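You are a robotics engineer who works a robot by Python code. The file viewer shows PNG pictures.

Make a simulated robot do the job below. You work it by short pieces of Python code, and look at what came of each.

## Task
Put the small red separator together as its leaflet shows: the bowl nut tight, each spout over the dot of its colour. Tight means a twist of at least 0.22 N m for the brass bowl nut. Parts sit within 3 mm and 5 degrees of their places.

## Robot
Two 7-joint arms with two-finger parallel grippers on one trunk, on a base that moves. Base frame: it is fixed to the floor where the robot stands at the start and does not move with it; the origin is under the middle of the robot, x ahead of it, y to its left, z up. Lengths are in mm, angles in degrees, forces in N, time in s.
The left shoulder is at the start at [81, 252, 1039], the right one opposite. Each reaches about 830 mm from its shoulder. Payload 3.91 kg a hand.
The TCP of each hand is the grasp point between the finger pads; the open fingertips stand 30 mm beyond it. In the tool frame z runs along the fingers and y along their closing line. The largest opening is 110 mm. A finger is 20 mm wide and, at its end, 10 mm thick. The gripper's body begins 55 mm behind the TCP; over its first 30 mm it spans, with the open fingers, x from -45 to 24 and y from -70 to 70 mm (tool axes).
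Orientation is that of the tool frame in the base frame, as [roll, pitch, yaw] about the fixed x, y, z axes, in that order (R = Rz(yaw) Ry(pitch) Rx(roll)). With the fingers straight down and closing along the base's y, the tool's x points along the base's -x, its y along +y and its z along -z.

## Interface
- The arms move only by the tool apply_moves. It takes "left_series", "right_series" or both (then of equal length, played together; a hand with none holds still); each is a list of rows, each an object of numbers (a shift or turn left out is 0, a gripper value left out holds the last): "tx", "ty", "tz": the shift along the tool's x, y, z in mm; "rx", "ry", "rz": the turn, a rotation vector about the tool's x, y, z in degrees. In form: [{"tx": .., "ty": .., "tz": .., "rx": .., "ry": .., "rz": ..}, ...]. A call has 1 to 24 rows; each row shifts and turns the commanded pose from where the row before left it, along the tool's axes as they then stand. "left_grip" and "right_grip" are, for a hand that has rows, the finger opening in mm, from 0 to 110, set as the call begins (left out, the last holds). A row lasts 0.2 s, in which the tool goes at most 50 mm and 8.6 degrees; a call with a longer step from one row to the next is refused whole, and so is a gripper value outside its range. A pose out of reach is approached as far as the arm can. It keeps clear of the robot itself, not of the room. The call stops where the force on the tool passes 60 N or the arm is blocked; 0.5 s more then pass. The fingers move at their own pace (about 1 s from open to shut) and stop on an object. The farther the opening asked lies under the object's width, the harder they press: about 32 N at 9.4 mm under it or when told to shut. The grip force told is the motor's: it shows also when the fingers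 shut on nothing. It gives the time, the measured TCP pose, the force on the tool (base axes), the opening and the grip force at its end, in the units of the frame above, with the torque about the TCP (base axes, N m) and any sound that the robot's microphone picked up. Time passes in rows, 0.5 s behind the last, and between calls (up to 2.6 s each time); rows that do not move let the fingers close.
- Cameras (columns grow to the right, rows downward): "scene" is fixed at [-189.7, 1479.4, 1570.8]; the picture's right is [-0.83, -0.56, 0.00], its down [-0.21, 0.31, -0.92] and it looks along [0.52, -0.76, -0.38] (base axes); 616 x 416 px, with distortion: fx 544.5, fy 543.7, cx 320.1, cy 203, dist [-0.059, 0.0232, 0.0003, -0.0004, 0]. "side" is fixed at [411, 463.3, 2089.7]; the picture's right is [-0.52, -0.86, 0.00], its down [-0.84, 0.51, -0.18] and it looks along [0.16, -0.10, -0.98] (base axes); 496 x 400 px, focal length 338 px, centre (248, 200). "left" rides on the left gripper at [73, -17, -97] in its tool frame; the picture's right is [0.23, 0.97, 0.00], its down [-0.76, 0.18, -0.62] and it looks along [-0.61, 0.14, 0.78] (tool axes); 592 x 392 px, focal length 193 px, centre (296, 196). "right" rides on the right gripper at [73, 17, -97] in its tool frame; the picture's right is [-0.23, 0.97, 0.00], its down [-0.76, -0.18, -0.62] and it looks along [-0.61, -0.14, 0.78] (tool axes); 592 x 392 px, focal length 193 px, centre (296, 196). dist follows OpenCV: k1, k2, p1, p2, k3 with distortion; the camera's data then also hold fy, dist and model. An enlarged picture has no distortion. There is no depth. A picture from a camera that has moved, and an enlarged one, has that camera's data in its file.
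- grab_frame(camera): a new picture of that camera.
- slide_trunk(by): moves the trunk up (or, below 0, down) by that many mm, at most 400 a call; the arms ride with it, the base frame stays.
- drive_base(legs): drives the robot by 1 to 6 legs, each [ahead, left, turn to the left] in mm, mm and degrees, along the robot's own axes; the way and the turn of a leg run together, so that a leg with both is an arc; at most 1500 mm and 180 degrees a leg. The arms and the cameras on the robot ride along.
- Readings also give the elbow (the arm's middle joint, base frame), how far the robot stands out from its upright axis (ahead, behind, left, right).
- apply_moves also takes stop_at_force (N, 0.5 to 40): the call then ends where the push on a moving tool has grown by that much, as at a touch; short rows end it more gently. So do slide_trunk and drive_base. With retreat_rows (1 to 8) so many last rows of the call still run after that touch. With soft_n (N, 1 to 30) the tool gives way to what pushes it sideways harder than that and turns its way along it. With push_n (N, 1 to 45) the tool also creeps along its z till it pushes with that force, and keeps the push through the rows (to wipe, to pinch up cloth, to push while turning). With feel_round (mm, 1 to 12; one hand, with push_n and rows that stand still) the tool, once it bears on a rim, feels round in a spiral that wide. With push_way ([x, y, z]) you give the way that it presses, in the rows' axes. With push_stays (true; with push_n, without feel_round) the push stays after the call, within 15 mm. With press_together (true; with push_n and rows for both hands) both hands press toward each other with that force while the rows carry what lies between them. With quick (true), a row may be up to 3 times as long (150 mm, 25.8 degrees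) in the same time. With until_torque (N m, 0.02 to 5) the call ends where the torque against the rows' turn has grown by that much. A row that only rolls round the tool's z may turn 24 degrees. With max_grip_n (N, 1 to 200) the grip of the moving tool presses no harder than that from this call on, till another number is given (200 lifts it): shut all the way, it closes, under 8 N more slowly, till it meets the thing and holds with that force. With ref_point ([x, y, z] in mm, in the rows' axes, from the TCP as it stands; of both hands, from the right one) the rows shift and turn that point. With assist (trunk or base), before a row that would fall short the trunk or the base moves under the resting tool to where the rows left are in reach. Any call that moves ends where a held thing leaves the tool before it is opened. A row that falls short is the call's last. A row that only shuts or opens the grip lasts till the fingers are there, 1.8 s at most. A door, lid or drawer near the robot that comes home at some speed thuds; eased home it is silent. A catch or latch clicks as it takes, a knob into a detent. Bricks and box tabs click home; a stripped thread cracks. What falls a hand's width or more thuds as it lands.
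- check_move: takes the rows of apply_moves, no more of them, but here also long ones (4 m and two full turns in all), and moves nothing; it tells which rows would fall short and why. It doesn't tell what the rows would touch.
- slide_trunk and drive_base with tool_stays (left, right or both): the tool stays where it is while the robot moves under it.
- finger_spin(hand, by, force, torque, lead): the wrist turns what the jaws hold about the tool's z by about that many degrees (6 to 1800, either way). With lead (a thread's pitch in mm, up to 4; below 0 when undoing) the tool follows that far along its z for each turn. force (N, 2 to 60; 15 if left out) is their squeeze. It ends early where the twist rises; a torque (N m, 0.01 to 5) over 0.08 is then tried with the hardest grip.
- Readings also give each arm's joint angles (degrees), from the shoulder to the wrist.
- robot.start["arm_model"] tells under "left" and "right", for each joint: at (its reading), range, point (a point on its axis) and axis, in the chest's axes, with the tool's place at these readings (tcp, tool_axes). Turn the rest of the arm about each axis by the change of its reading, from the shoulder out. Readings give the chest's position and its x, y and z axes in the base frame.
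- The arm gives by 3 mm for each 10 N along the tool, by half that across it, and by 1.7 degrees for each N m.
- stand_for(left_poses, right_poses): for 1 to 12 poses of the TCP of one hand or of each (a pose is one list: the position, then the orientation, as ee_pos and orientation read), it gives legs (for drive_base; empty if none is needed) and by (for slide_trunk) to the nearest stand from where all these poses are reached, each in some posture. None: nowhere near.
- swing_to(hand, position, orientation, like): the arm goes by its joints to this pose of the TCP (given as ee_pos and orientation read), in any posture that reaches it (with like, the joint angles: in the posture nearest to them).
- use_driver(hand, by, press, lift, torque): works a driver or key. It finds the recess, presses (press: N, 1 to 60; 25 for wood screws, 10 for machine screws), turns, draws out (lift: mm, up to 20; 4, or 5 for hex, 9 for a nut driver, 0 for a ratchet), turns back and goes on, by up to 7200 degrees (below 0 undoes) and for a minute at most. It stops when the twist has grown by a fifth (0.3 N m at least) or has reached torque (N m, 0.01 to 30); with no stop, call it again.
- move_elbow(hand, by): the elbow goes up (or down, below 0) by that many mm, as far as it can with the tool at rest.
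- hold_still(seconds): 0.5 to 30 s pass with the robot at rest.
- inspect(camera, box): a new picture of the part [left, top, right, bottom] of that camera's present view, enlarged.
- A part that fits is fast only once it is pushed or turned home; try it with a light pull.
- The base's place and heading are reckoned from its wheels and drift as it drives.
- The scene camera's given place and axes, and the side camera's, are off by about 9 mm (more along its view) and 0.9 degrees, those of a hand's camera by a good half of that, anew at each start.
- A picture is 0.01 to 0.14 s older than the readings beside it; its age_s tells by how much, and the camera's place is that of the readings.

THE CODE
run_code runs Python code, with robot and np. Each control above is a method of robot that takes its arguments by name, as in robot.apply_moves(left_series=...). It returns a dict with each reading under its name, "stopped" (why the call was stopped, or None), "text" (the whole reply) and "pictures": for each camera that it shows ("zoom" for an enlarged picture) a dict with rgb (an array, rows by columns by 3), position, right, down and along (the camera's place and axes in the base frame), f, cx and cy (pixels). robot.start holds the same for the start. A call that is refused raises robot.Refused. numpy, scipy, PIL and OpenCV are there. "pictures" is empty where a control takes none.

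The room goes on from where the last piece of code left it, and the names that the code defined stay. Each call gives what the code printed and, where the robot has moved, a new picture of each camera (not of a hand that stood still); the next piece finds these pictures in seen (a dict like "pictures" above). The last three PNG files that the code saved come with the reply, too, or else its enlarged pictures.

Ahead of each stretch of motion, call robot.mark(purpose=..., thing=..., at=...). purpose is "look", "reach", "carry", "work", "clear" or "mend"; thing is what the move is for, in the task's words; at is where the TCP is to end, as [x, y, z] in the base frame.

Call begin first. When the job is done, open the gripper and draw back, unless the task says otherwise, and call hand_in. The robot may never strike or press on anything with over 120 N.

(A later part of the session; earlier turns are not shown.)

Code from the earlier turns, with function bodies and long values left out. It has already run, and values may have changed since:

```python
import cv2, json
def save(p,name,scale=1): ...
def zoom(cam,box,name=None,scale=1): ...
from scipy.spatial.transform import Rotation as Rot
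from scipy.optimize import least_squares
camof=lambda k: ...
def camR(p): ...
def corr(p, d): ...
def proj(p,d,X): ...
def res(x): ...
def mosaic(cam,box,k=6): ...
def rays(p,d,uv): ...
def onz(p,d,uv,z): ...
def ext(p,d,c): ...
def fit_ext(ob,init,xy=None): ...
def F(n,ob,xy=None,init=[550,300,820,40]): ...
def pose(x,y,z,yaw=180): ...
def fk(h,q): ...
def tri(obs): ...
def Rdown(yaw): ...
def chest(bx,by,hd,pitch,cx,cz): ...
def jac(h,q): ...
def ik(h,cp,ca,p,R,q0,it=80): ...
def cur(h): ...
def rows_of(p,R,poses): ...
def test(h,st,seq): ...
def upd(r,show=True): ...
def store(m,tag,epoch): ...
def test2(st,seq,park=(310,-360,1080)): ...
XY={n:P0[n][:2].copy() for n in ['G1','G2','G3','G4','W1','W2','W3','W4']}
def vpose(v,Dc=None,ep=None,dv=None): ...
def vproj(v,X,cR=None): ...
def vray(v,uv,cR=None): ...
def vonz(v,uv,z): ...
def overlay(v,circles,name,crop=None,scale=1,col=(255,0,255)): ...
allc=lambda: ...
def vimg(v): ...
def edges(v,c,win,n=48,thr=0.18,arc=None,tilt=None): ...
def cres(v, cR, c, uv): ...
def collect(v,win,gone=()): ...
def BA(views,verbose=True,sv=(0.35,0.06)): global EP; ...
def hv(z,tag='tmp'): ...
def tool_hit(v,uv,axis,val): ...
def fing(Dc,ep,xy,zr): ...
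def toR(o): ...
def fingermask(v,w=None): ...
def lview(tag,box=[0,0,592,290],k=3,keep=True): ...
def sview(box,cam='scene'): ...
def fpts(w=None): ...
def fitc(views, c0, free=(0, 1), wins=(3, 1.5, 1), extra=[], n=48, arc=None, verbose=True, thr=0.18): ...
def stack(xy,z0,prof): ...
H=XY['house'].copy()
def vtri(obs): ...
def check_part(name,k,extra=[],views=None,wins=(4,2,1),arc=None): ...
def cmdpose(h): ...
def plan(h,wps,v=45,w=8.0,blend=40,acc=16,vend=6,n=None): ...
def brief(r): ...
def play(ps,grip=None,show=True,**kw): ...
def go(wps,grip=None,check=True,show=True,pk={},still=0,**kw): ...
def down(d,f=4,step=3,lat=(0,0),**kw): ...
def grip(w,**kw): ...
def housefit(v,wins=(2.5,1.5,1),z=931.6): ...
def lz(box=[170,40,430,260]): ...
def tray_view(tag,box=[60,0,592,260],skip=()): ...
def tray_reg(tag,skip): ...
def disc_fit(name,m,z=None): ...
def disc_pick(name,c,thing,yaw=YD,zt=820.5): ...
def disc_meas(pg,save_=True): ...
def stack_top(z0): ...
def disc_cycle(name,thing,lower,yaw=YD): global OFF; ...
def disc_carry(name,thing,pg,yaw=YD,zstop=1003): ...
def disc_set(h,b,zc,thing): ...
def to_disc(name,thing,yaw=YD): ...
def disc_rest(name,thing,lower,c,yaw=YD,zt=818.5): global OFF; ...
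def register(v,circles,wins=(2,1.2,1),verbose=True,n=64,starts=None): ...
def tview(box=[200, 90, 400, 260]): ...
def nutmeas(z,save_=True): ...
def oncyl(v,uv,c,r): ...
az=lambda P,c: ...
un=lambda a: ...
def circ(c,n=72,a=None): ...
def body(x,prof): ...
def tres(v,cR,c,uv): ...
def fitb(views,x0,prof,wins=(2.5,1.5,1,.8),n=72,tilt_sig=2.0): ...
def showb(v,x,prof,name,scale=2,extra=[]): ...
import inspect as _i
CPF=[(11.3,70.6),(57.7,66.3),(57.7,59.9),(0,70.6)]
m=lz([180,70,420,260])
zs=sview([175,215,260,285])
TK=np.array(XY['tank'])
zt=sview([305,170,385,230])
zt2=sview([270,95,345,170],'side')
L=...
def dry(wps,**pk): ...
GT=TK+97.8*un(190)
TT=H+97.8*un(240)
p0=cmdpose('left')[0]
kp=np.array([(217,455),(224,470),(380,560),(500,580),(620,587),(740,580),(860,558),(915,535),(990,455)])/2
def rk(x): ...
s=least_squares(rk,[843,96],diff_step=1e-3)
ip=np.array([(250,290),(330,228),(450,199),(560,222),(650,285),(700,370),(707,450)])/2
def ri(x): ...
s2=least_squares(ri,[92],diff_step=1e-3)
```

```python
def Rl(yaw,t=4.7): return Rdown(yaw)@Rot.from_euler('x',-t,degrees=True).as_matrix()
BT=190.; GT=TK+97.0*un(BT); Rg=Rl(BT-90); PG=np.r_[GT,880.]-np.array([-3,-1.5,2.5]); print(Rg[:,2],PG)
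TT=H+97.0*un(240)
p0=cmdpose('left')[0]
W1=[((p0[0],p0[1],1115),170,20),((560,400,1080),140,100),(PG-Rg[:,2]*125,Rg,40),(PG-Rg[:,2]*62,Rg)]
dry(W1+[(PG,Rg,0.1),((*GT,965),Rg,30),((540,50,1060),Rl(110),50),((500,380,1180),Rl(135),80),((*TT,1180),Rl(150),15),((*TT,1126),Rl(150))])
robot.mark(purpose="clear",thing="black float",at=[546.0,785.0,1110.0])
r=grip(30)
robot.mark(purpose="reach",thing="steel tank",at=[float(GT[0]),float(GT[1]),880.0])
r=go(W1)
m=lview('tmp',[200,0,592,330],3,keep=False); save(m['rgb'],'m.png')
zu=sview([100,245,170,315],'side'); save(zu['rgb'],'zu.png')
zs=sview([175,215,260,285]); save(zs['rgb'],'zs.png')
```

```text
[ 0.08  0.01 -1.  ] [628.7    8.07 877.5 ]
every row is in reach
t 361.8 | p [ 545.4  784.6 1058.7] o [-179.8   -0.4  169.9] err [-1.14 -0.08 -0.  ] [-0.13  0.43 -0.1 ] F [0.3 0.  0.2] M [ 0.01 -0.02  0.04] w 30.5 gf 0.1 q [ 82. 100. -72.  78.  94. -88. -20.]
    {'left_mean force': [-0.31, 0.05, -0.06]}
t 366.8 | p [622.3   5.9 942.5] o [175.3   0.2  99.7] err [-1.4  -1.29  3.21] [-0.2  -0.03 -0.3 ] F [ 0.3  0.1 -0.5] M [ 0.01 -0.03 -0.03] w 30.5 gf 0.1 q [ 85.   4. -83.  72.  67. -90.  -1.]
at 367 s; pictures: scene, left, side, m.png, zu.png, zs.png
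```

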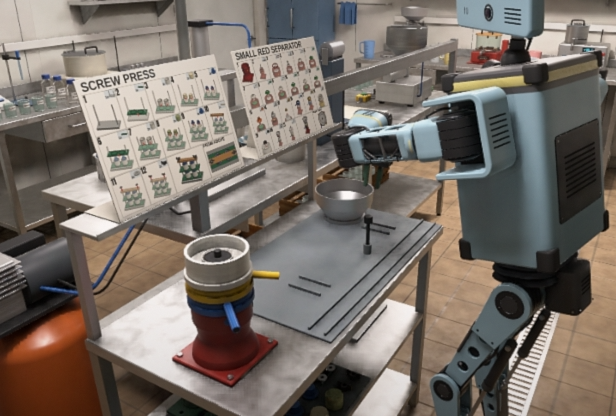

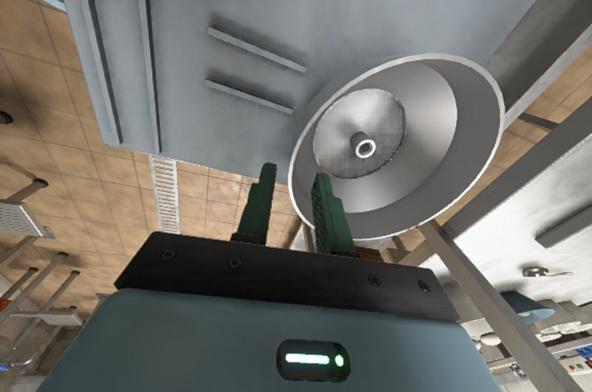

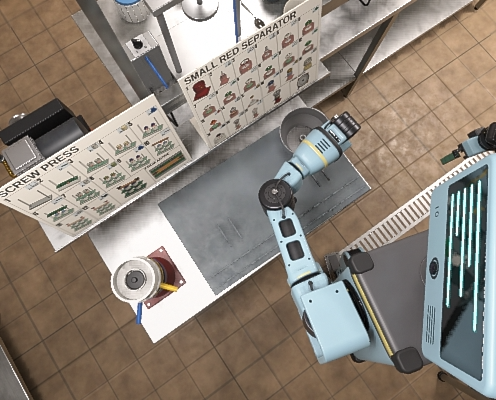

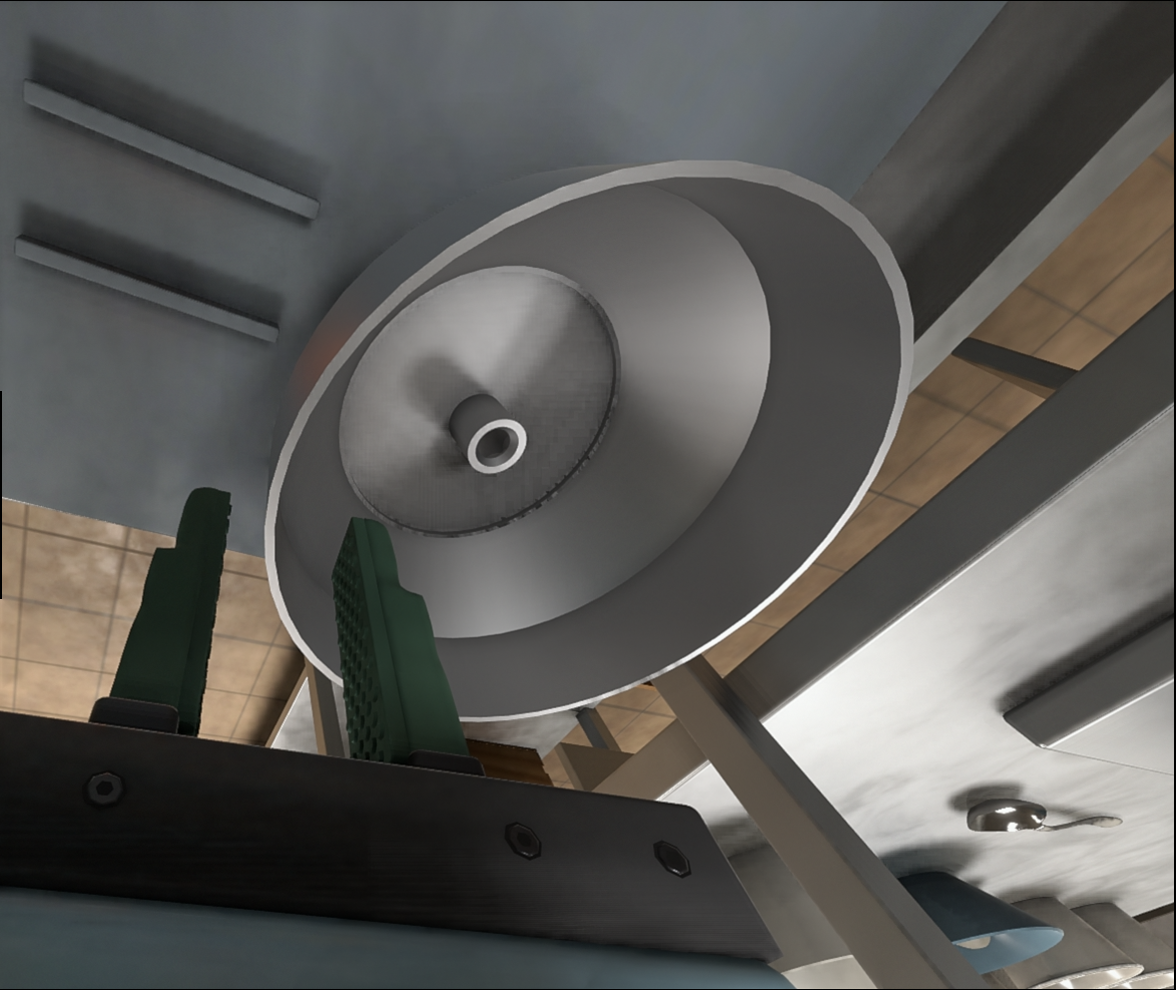

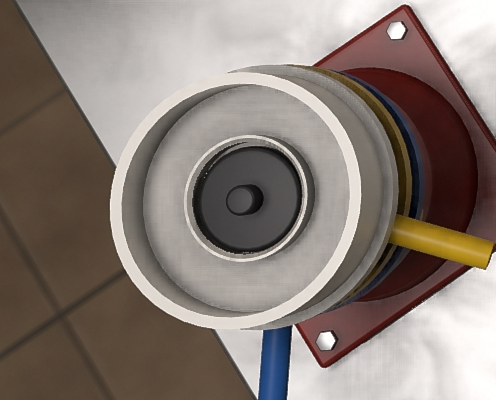

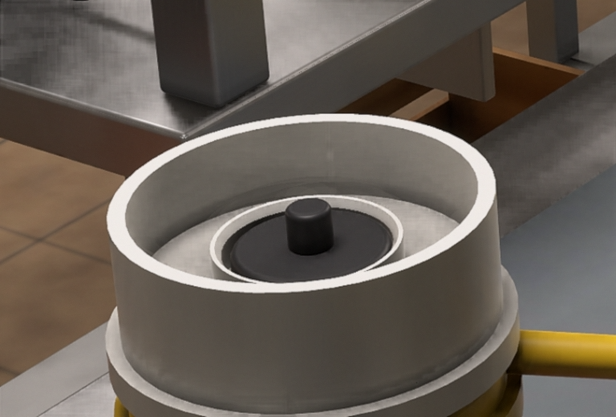

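```python
xc_=fitb([zs,zu],np.r_[H,984],CPF,wins=(4,2.5,1.5,1,.8))
c=fitc([m],[*TK,887.6,99.3],(0,1,2),extra=[(0,96.1)],wins=(6,3,1.5,1))
p,R=cur('left'); tr=c[:2]+2*R[:2,0]-1.25*R[:2,1]; print(tr,tr-TK)
ip=np.array([(680,194),(740,255),(770,330),(755,420),(690,535),(590,607),(460,637)])
for z in (840,842.4,845):
    P=np.array([vonz(m,q,z).ravel()[:2] for q in ip]); print(z,np.round(np.linalg.norm(P-c[:2],axis=1),1))
pe=p+R[:,2]*62; print('end',pe,'r',np.linalg.norm(pe[:2]-tr),'bearing',np.degrees(np.arctan2(*(pe[:2]-tr)[::-1]))%360)
overlay(m,[c,np.r_[c[:2],842.4,92.5],np.r_[c[:2],824.4,12.2]],'m.png')
```

```text
body off [-0.11 -0.4 ] z 984.2 tilt [-0.06  0.01] n 444 inl 0.70 med 0.32
circle [720.31  23.63 887.77  99.3 ] n 84 inl 1.00 med 0.19
[718.74  25.4 ] [-2.49  1.98]
840 [93.2 91.9 94.  94.3 99.2 98.6 94.3]
842.4 [92.9 91.  92.5 92.1 96.4 95.6 91.9]
845 [92.6 90.1 90.9 89.8 93.3 92.4 89.3]
end [627.34   6.54 880.71] r 93.32406225361778 bearing 191.65410906910031
at 367 s; pictures: m.png
```

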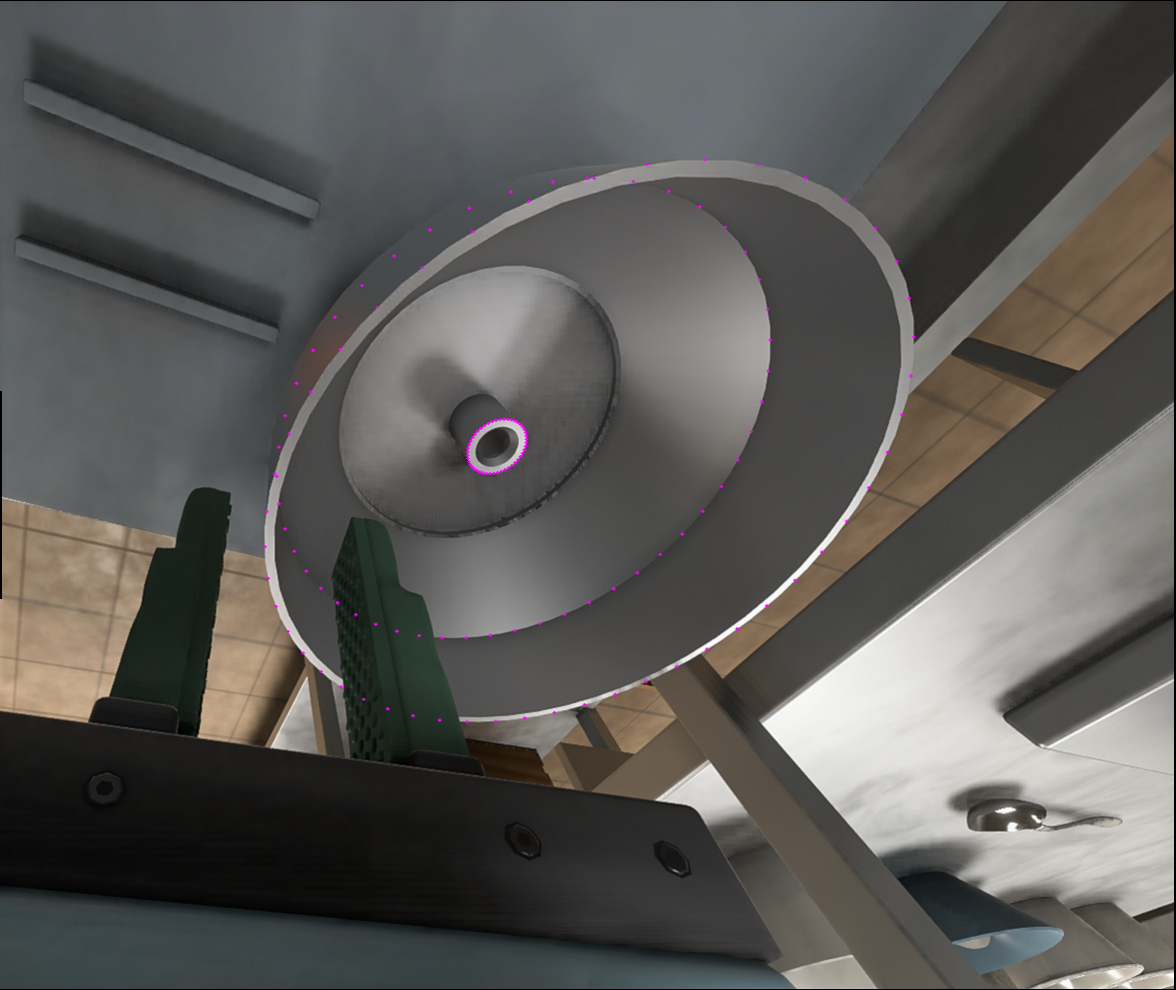

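```python
PG2=PG+np.array([-2.2,1.4,-0.3])
r=go([(PG2-Rg[:,2]*42,Rg,6),(PG2,Rg)],pk=dict(v=18))
r=grip(0)
m0=lview('tmp',[200,0,592,330],3,keep=False); save(m0['rgb'],'m.png')
c0=fitc([m0],[*TK,887.6,99.3],(0,1,2),extra=[(0,96.1)],wins=(8,5,3,1.5,1))
p,R=cur('left'); print('rel',(c0[:3]-p)@R)
```

```text
t 368.3 | p [623.1   8.6 878.3] o [175.4   0.2  99.7] err [-3.4  -0.87  1.1 ] [-0.21  0.06 -0.3 ] F [-0.4  0.3  0.3] M [-0.01  0.01 -0.02] w 30.5 gf 0.1 q [ 81.   3. -87.  67.  64. -83.  -3.]
t 369.0 | p [624.3   9.6 878.9] o [175.    0.4 100.2] err [-2.2   0.13  1.7 ] [-0.34 -0.37  0.2 ] F [0.8 2.6 0.6] M [-0.08 -0.15  0.28] w 2.7 gf 32.1 q [ 81.   3. -87.  67.  64. -83.  -3.]
    {'left_mean force': [0.43, 0.96, 0.56]}
circle [717.41  18.97 891.62  99.3 ] n 24 inl 1.00 med 0.28
rel [-7.36 94.05 -4.49]
at 369 s; pictures: scene, left, side, m.png
```

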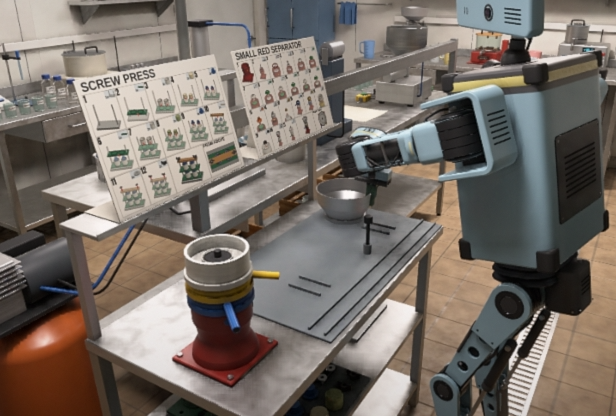

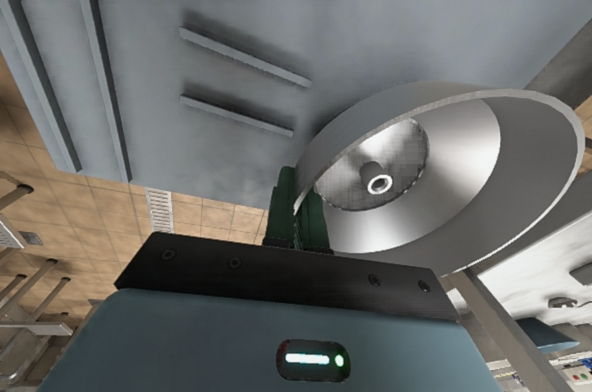

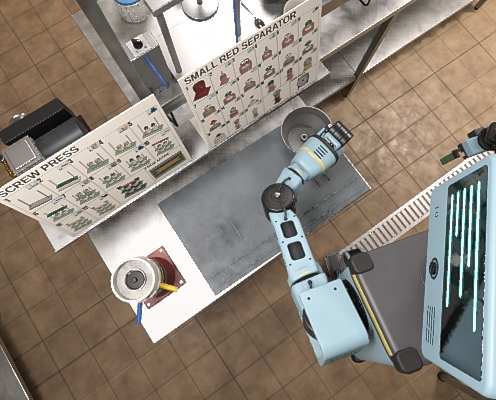

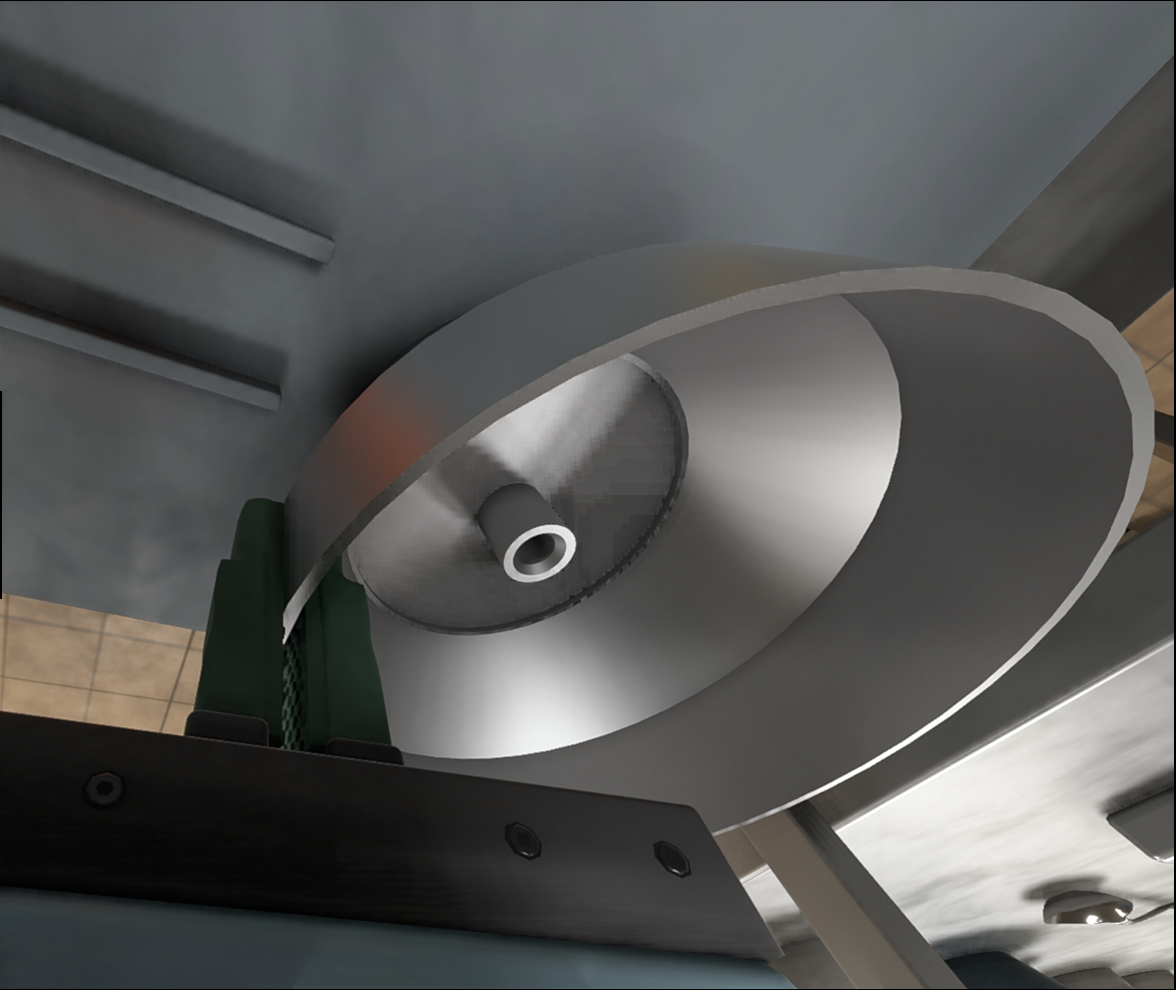

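```python
robot.mark(purpose="carry",thing="steel tank",at=[float(TT[0]),float(TT[1]),1128.0])
p0=cmdpose('left')[0]
r=go([((p0[0],p0[1],905),Rg,12),((p0[0]-12,p0[1]+4,945),Rg)],pk=dict(v=25))
p,R=cur('left')
zt=sview([305,150,385,215]); zt2=sview([265,85,345,165],'side')
TPF=[(103,99.2),(103,96.1),(57.8,95.4),(0,70.8),(11,70.8)]
cen=p[:2]+97*un(10)
xt_=fitb([zt,zt2],np.r_[cen,p[2]-94.3],TPF,wins=(5,4,2.5,1.5,1,.8),tilt_sig=5)
print(xt_[:2]-p[:2], xt_[2]-p[2]); showb(zt,xt_,TPF,'zt.png'); showb(zt2,xt_,TPF,'zt2.png')
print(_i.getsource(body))
```

```text
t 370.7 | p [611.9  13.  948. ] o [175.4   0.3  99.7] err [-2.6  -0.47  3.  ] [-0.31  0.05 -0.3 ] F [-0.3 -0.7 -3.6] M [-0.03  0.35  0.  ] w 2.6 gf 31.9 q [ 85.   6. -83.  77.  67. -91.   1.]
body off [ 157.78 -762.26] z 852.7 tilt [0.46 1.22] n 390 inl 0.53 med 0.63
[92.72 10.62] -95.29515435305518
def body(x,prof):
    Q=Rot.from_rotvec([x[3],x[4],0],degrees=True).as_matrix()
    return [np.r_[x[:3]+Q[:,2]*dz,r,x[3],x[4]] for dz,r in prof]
at 371 s; pictures: scene, left, side, zt.png, zt2.png
```

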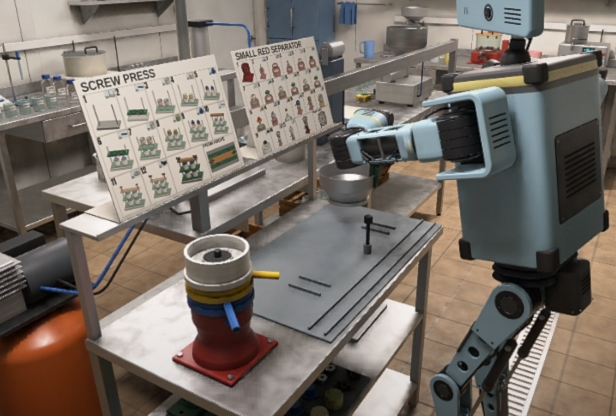

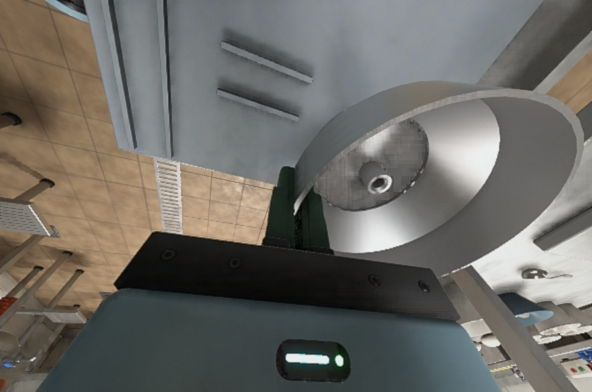

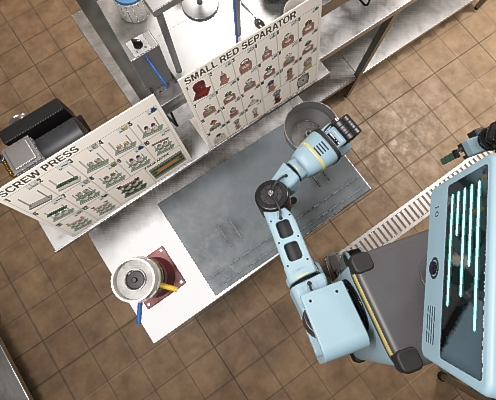

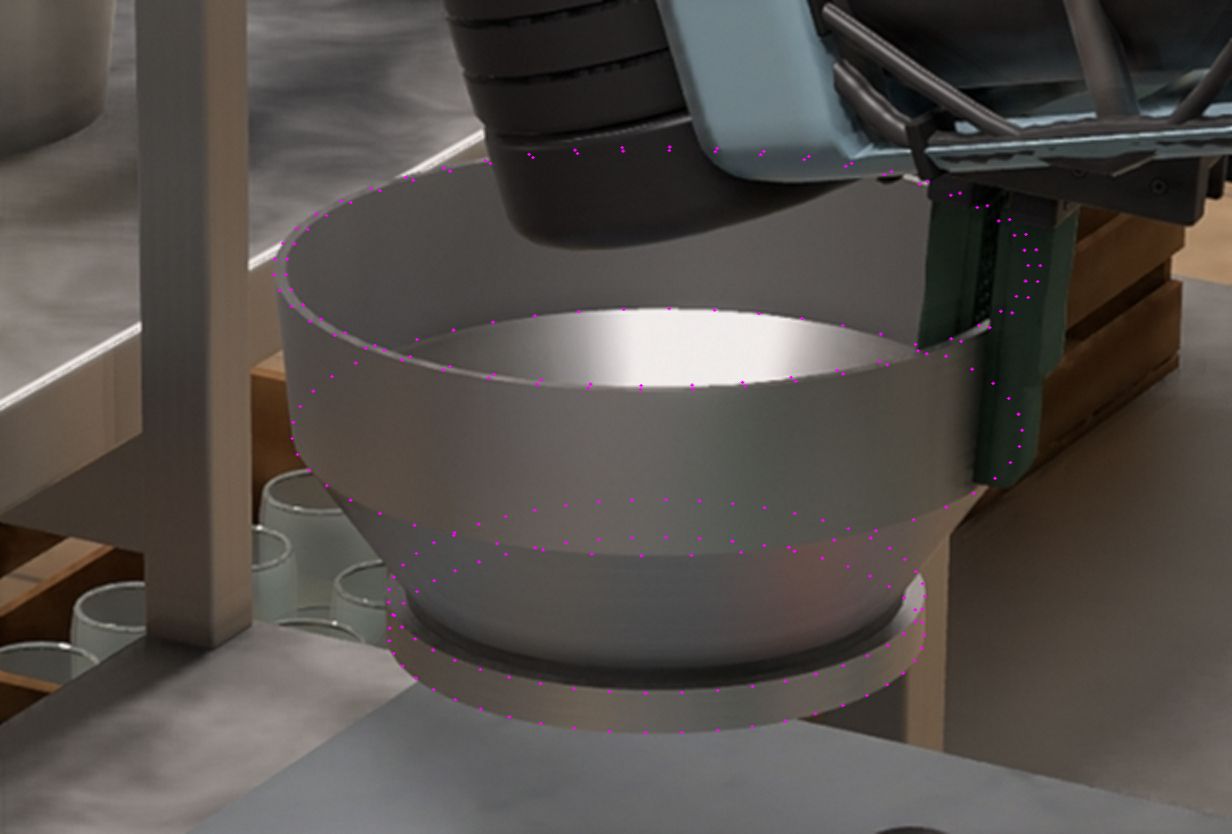

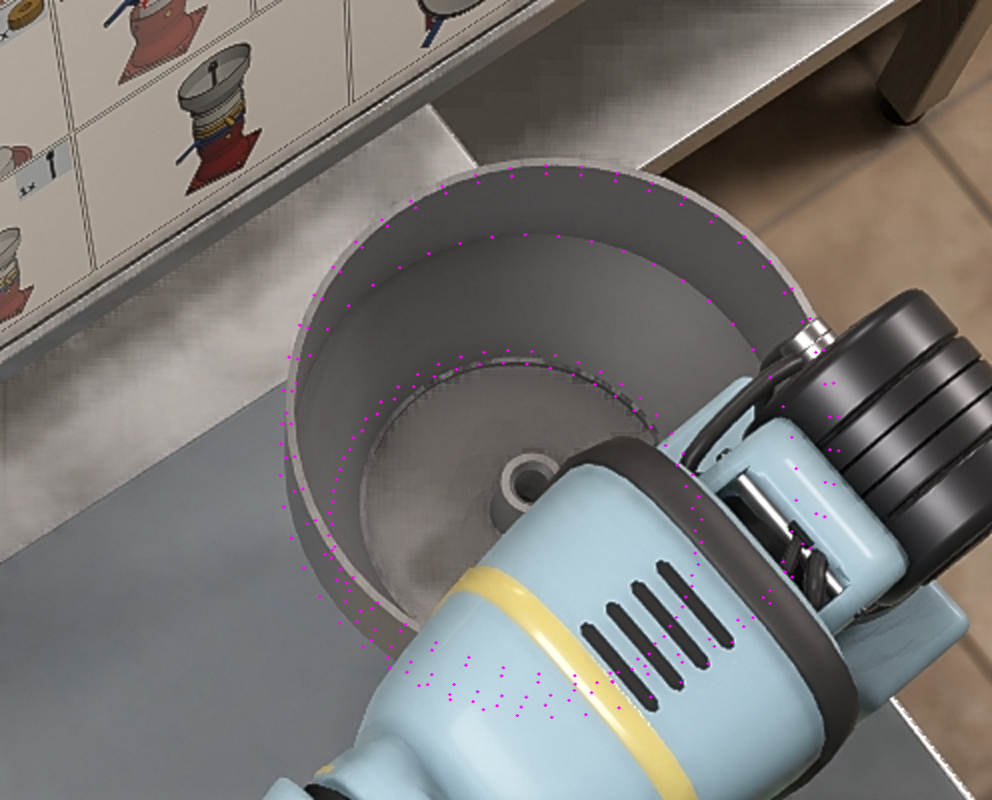

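```python
TT=H+np.array([-0.1,-0.4])+96.0*un(239)+np.array([0.5,-0.5]); print(TT)
r=go([((530,45,1035),Rl(105,5.0),55),((500,380,1178),Rl(130,5.2),90),((*TT,1178),Rl(150,5.2),18),((*TT,1147),Rl(150,5.2))],pk=dict(v=42,acc=12))
p,R=cur('left')
zt=sview([150,180,280,290]); zt2=sview([75,225,185,335],'side')
TPF=[(103,99.2),(103,96.1),(57.8,95.4),(0,70.8),(11,70.8)]
xt_=fitb([zt,zt2],np.r_[H,p[2]-95],TPF,wins=(5,4,2.5,1.5,1,.8),tilt_sig=5)
showb(zt,xt_,TPF,'zt.png'); showb(zt2,xt_,TPF,'zt2.png')
```

```text
[497.8 702.7]
t 375.7 | p [ 495.7  702.4 1146.8] o [175.3   0.1 149.9] err [-2.1 -0.3 -0.2] [-0.48  0.16 -0.1 ] F [ 0.1  0.4 -2.7] M [-0.29  0.19 -0.03] w 2.6 gf 31.9 q [  91.  110.  -66.  106.   93. -100.  -22.]
body off [ 0.93 -2.05] z 1053.4 tilt [0.02 0.74] n 370 inl 0.48 med 0.72
at 376 s; pictures: scene, left, side, zt.png, zt2.png
```

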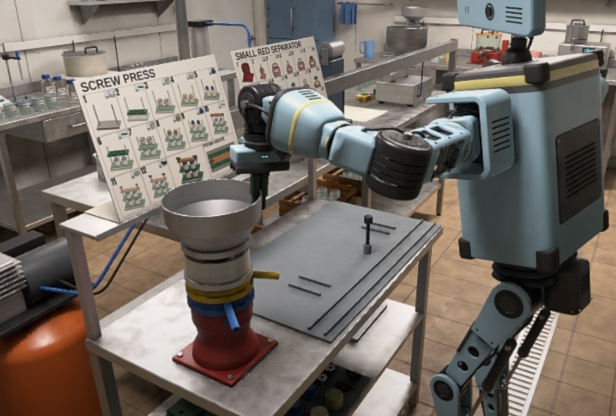

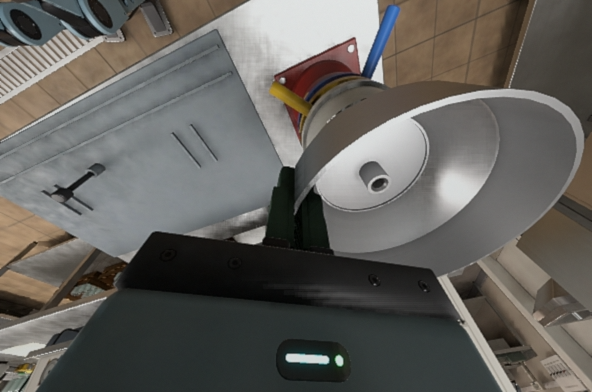

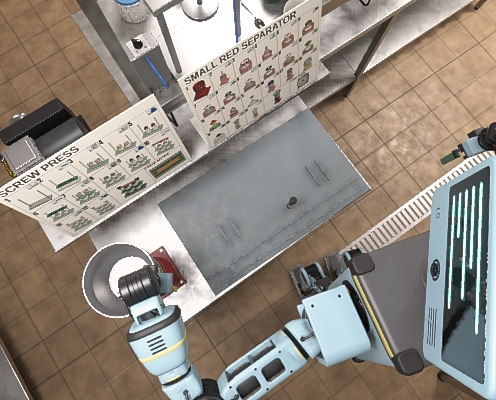

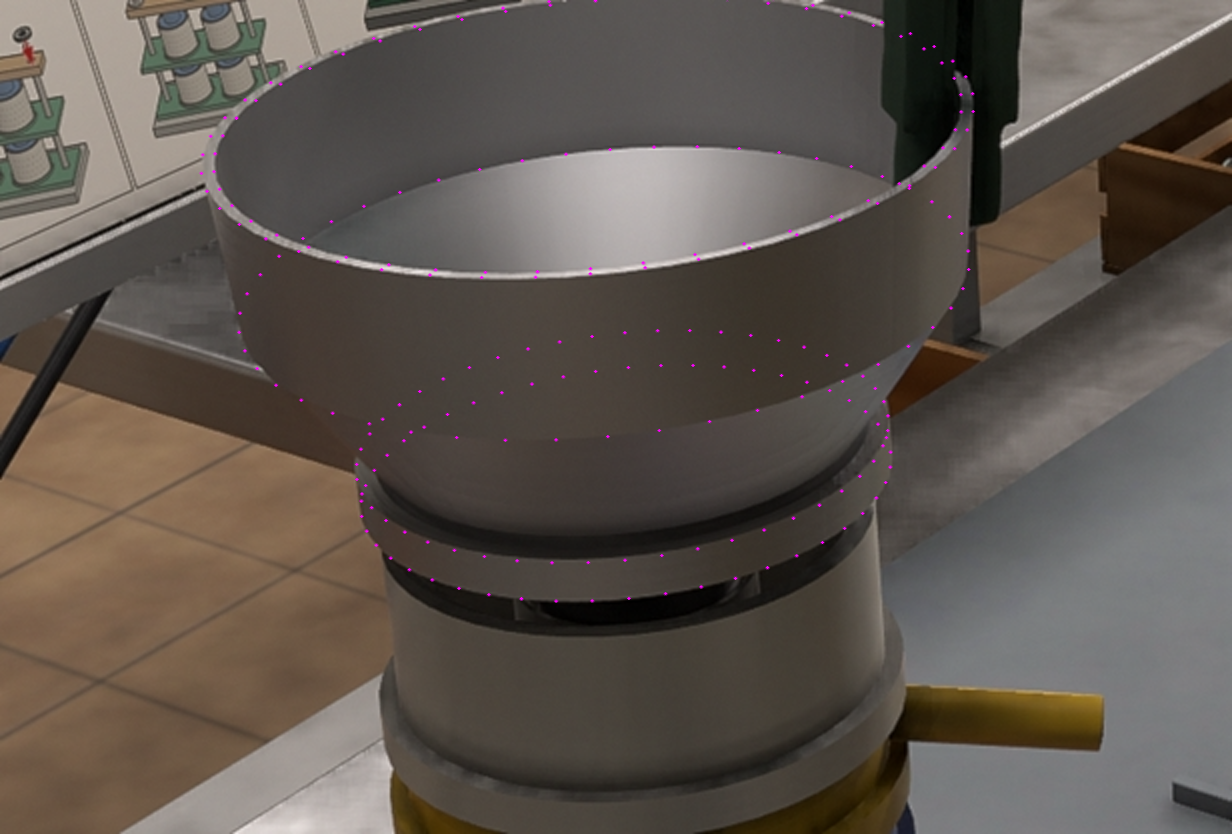

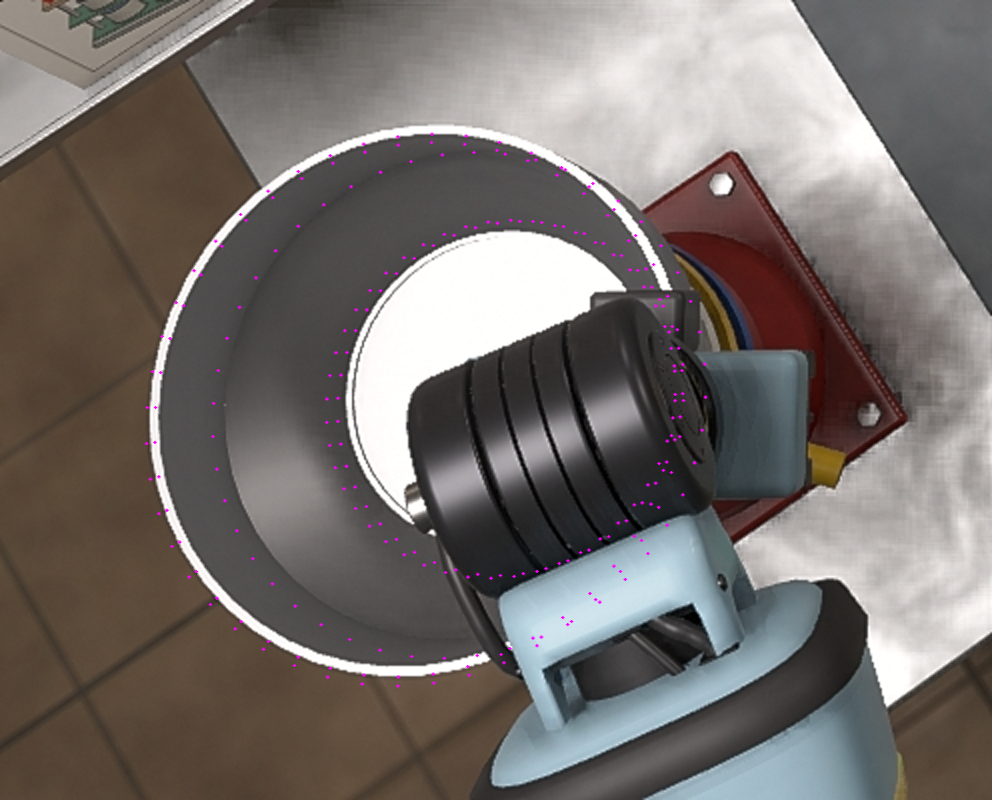

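```python
def ridge(v,c,win=9,n=120,thr=215):
    g=v['rgb'].astype(float).min(2); u=vproj(v,circ(c,n)); cen=u.mean(0); out=[]
    for q in u:
        d=(q-cen)/np.linalg.norm(q-cen); t=np.linspace(-win,win,73); P=q+t[:,None]*d
        val=cv2.remap(g.astype(np.float32),(P[:,0]-.5).astype(np.float32)[None],(P[:,1]-.5).astype(np.float32)[None],cv2.INTER_LINEAR)[0]
        k=val>thr
        if 6<k.sum()<28 and not k[0] and not k[-1] and np.ptp(np.where(k)[0])+1==k.sum(): out.append(q+t[k].mean()*d)
    return np.array(out)
def fit_tank(zt,zt2,x0,prof=[(103,99.2),(103,96.1),(57.8,92.4),(0,70.8),(11,70.8)]):
    x=np.array(x0,float); cR=vpose(zt)
    for win in (3,2,1.2,.8):
        RP=ridge(zt2,body(x,[(103,97.65)])[0])
        E=[(i,edges(zt,c,win,n=72)) for i,c in enumerate(body(x,prof))]; E=[e for e in E if len(e[1])>4]
        def rs(y):
            L=body(y,prof); u=vproj(zt2,circ(body(y,[(103,97.65)])[0],1440)); cen=u.mean(0)
            a=np.arctan2(*(u-cen).T[::-1]); rr=np.linalg.norm(u-cen,axis=1)
            r2=np.linalg.norm(RP-cen,axis=1)-np.interp(np.arctan2(*(RP-cen).T[::-1]),a,rr,period=2*np.pi)
            return np.r_[np.concatenate([tres(zt,cR,L[i],e) for i,e in E]),r2]
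        s=least_squares(rs,x,loss='cauchy',f_scale=0.5); x=s.x
    print('tank off',x[:2]-H,'z %.1f'%x[2],'tilt',x[3:],'n',len(s.fun),len(RP),'med %.2f'%np.median(np.abs(s.fun)),'ridge med %.2f'%np.median(np.abs(s.fun[-len(RP):])))
    return x
zt=sview([145,170,285,290])
xt_=fit_tank(zt,zt2,np.r_[H+[1,-1],1052.5,0,0.5])
showb(zt,xt_,TPF,'zt.png'); showb(zt2,xt_,TPF[:2],'zt2.png')
```

```text
tank off [ 4.6  -5.05] z 1051.7 tilt [-0.55  0.08] n 318 89 med 0.37 ridge med 0.26
at 376 s; pictures: zt.png, zt2.png
```

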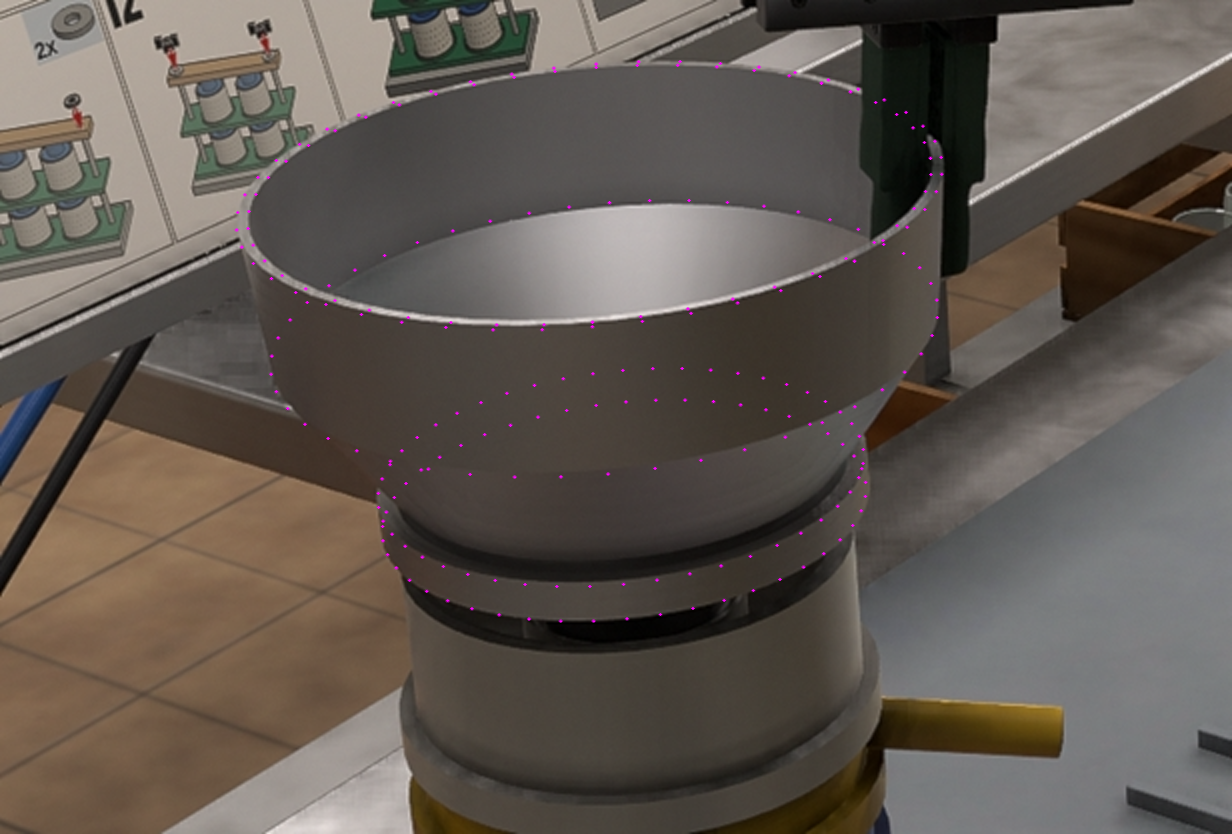

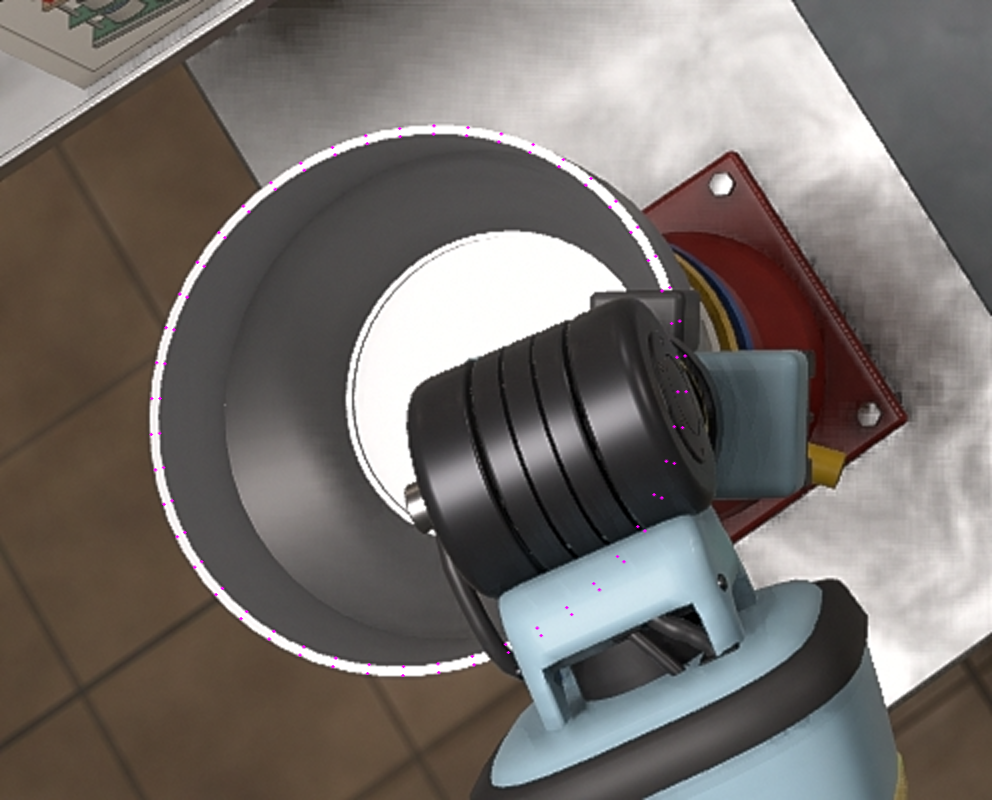

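```python
m=lview('tmp',[200,0,592,330],3,keep=False)
p,R=cur('left')
n0=vonz(m,(540,553),1051.7+39.8).ravel(); print('nipple apparent',n0[:2]-H, 'corr',n0[:2]+2*R[:2,0]-1.25*R[:2,1]-H)
x=np.r_[n0[:2],1051.7,0,0]
prof=[(103,99.2),(103,96.1),(57.8,92.4),(39.8,12.2),(39.8,8.7)]
xh=fitb([m],x,prof,wins=(14,10,6,4,2.5,1.5,1),tilt_sig=5)
print('corr',xh[:2]+2*R[:2,0]-1.25*R[:2,1]-H)
showb(m,xh,prof,'m.png',scale=1,extra=[circ(np.r_[H+[-.1,-.4],984.2+11.3,70.6],96),circ(np.r_[H+[-.1,-.4],984.2+11.3,66.3],96),circ(np.r_[H+[.8,-.9],954+11.3,70.6],96)])
```

```text
nipple apparent [ 5.14 -3.97] corr [ 2.78 -4.05]
body off [ 3.7 -5.3] z 1053.4 tilt [-0.13  0.57] n 248 inl 0.84 med 0.29
corr [ 1.34 -5.38]
at 376 s; pictures: m.png
```

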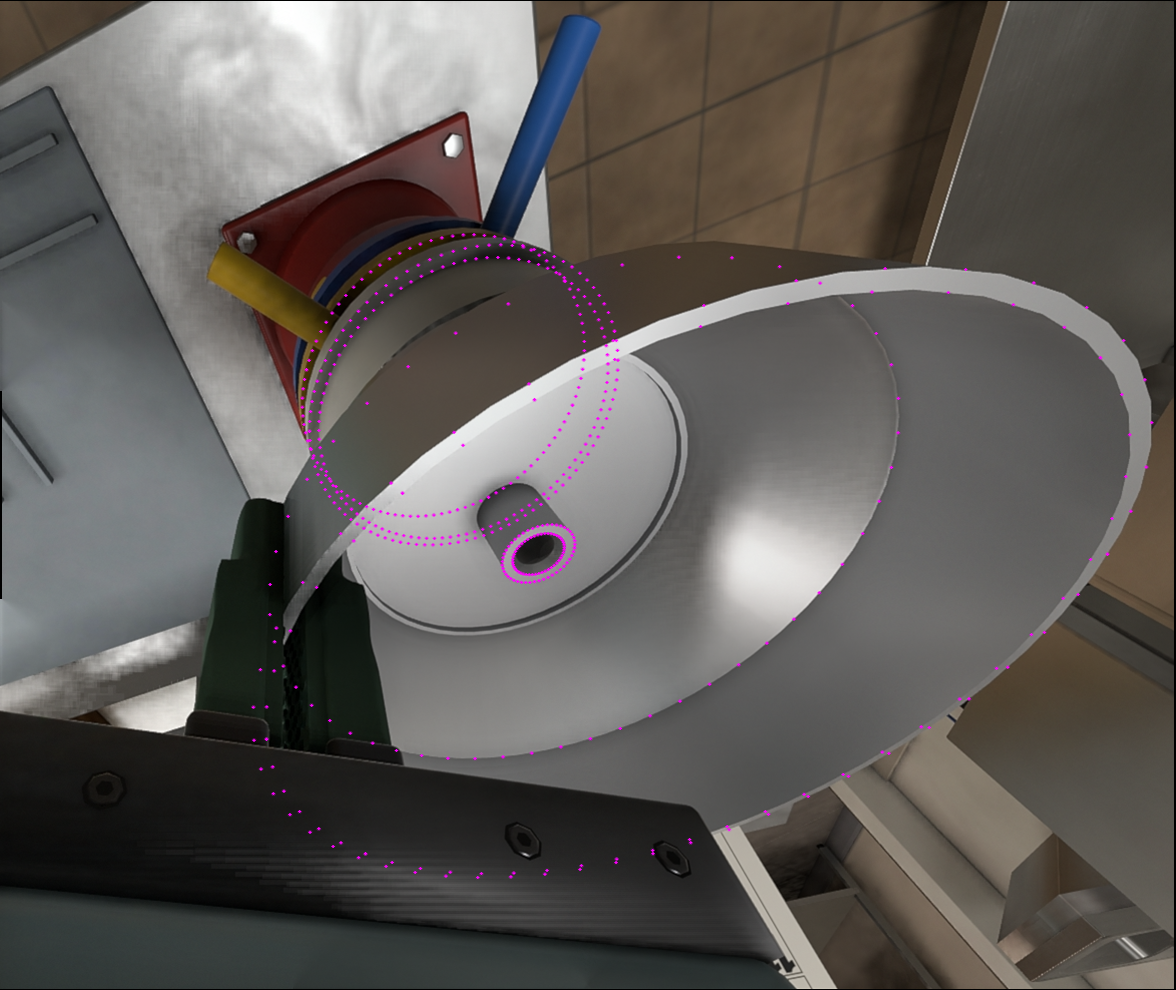

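```python
r=down(22,f=3.5,step=1.7,lat=(-3.8,4.3))
p,R=cur('left')
zt=sview([145,175,285,295]); zt2=sview([75,225,185,335],'side')
xt_=fit_tank(zt,zt2,np.r_[H+[0,-.4],p[2]-94.5,0,0])
showb(zt,xt_,TPF,'zt.png'); showb(zt2,xt_,TPF[:2],'zt2.png')
```

```text
t 379.0 | p [ 491.7  705.7 1128.6] o [174.7   0.3 149.9] err [-2.3 -1.3 -0. ] [-0.06 -0.31 -0.1 ] F [ 0.7  0.  -2.1] M [-0.23  0.1  -0.02] w 2.6 gf 32.2 q [ 90. 112. -69. 107.  92. -95. -23.]
    {'stopped in row 13 (left hand)': "the force on the tool changed by as much as was asked; the commanded pose now lies on the row's line, as far along as the tool got"}
tank off [ 0.48 -0.32] z 1034.6 tilt [0.4  0.12] n 305 89 med 0.24 ridge med 0.13
at 379 s; pictures: scene, left, side, zt.png, zt2.png
```

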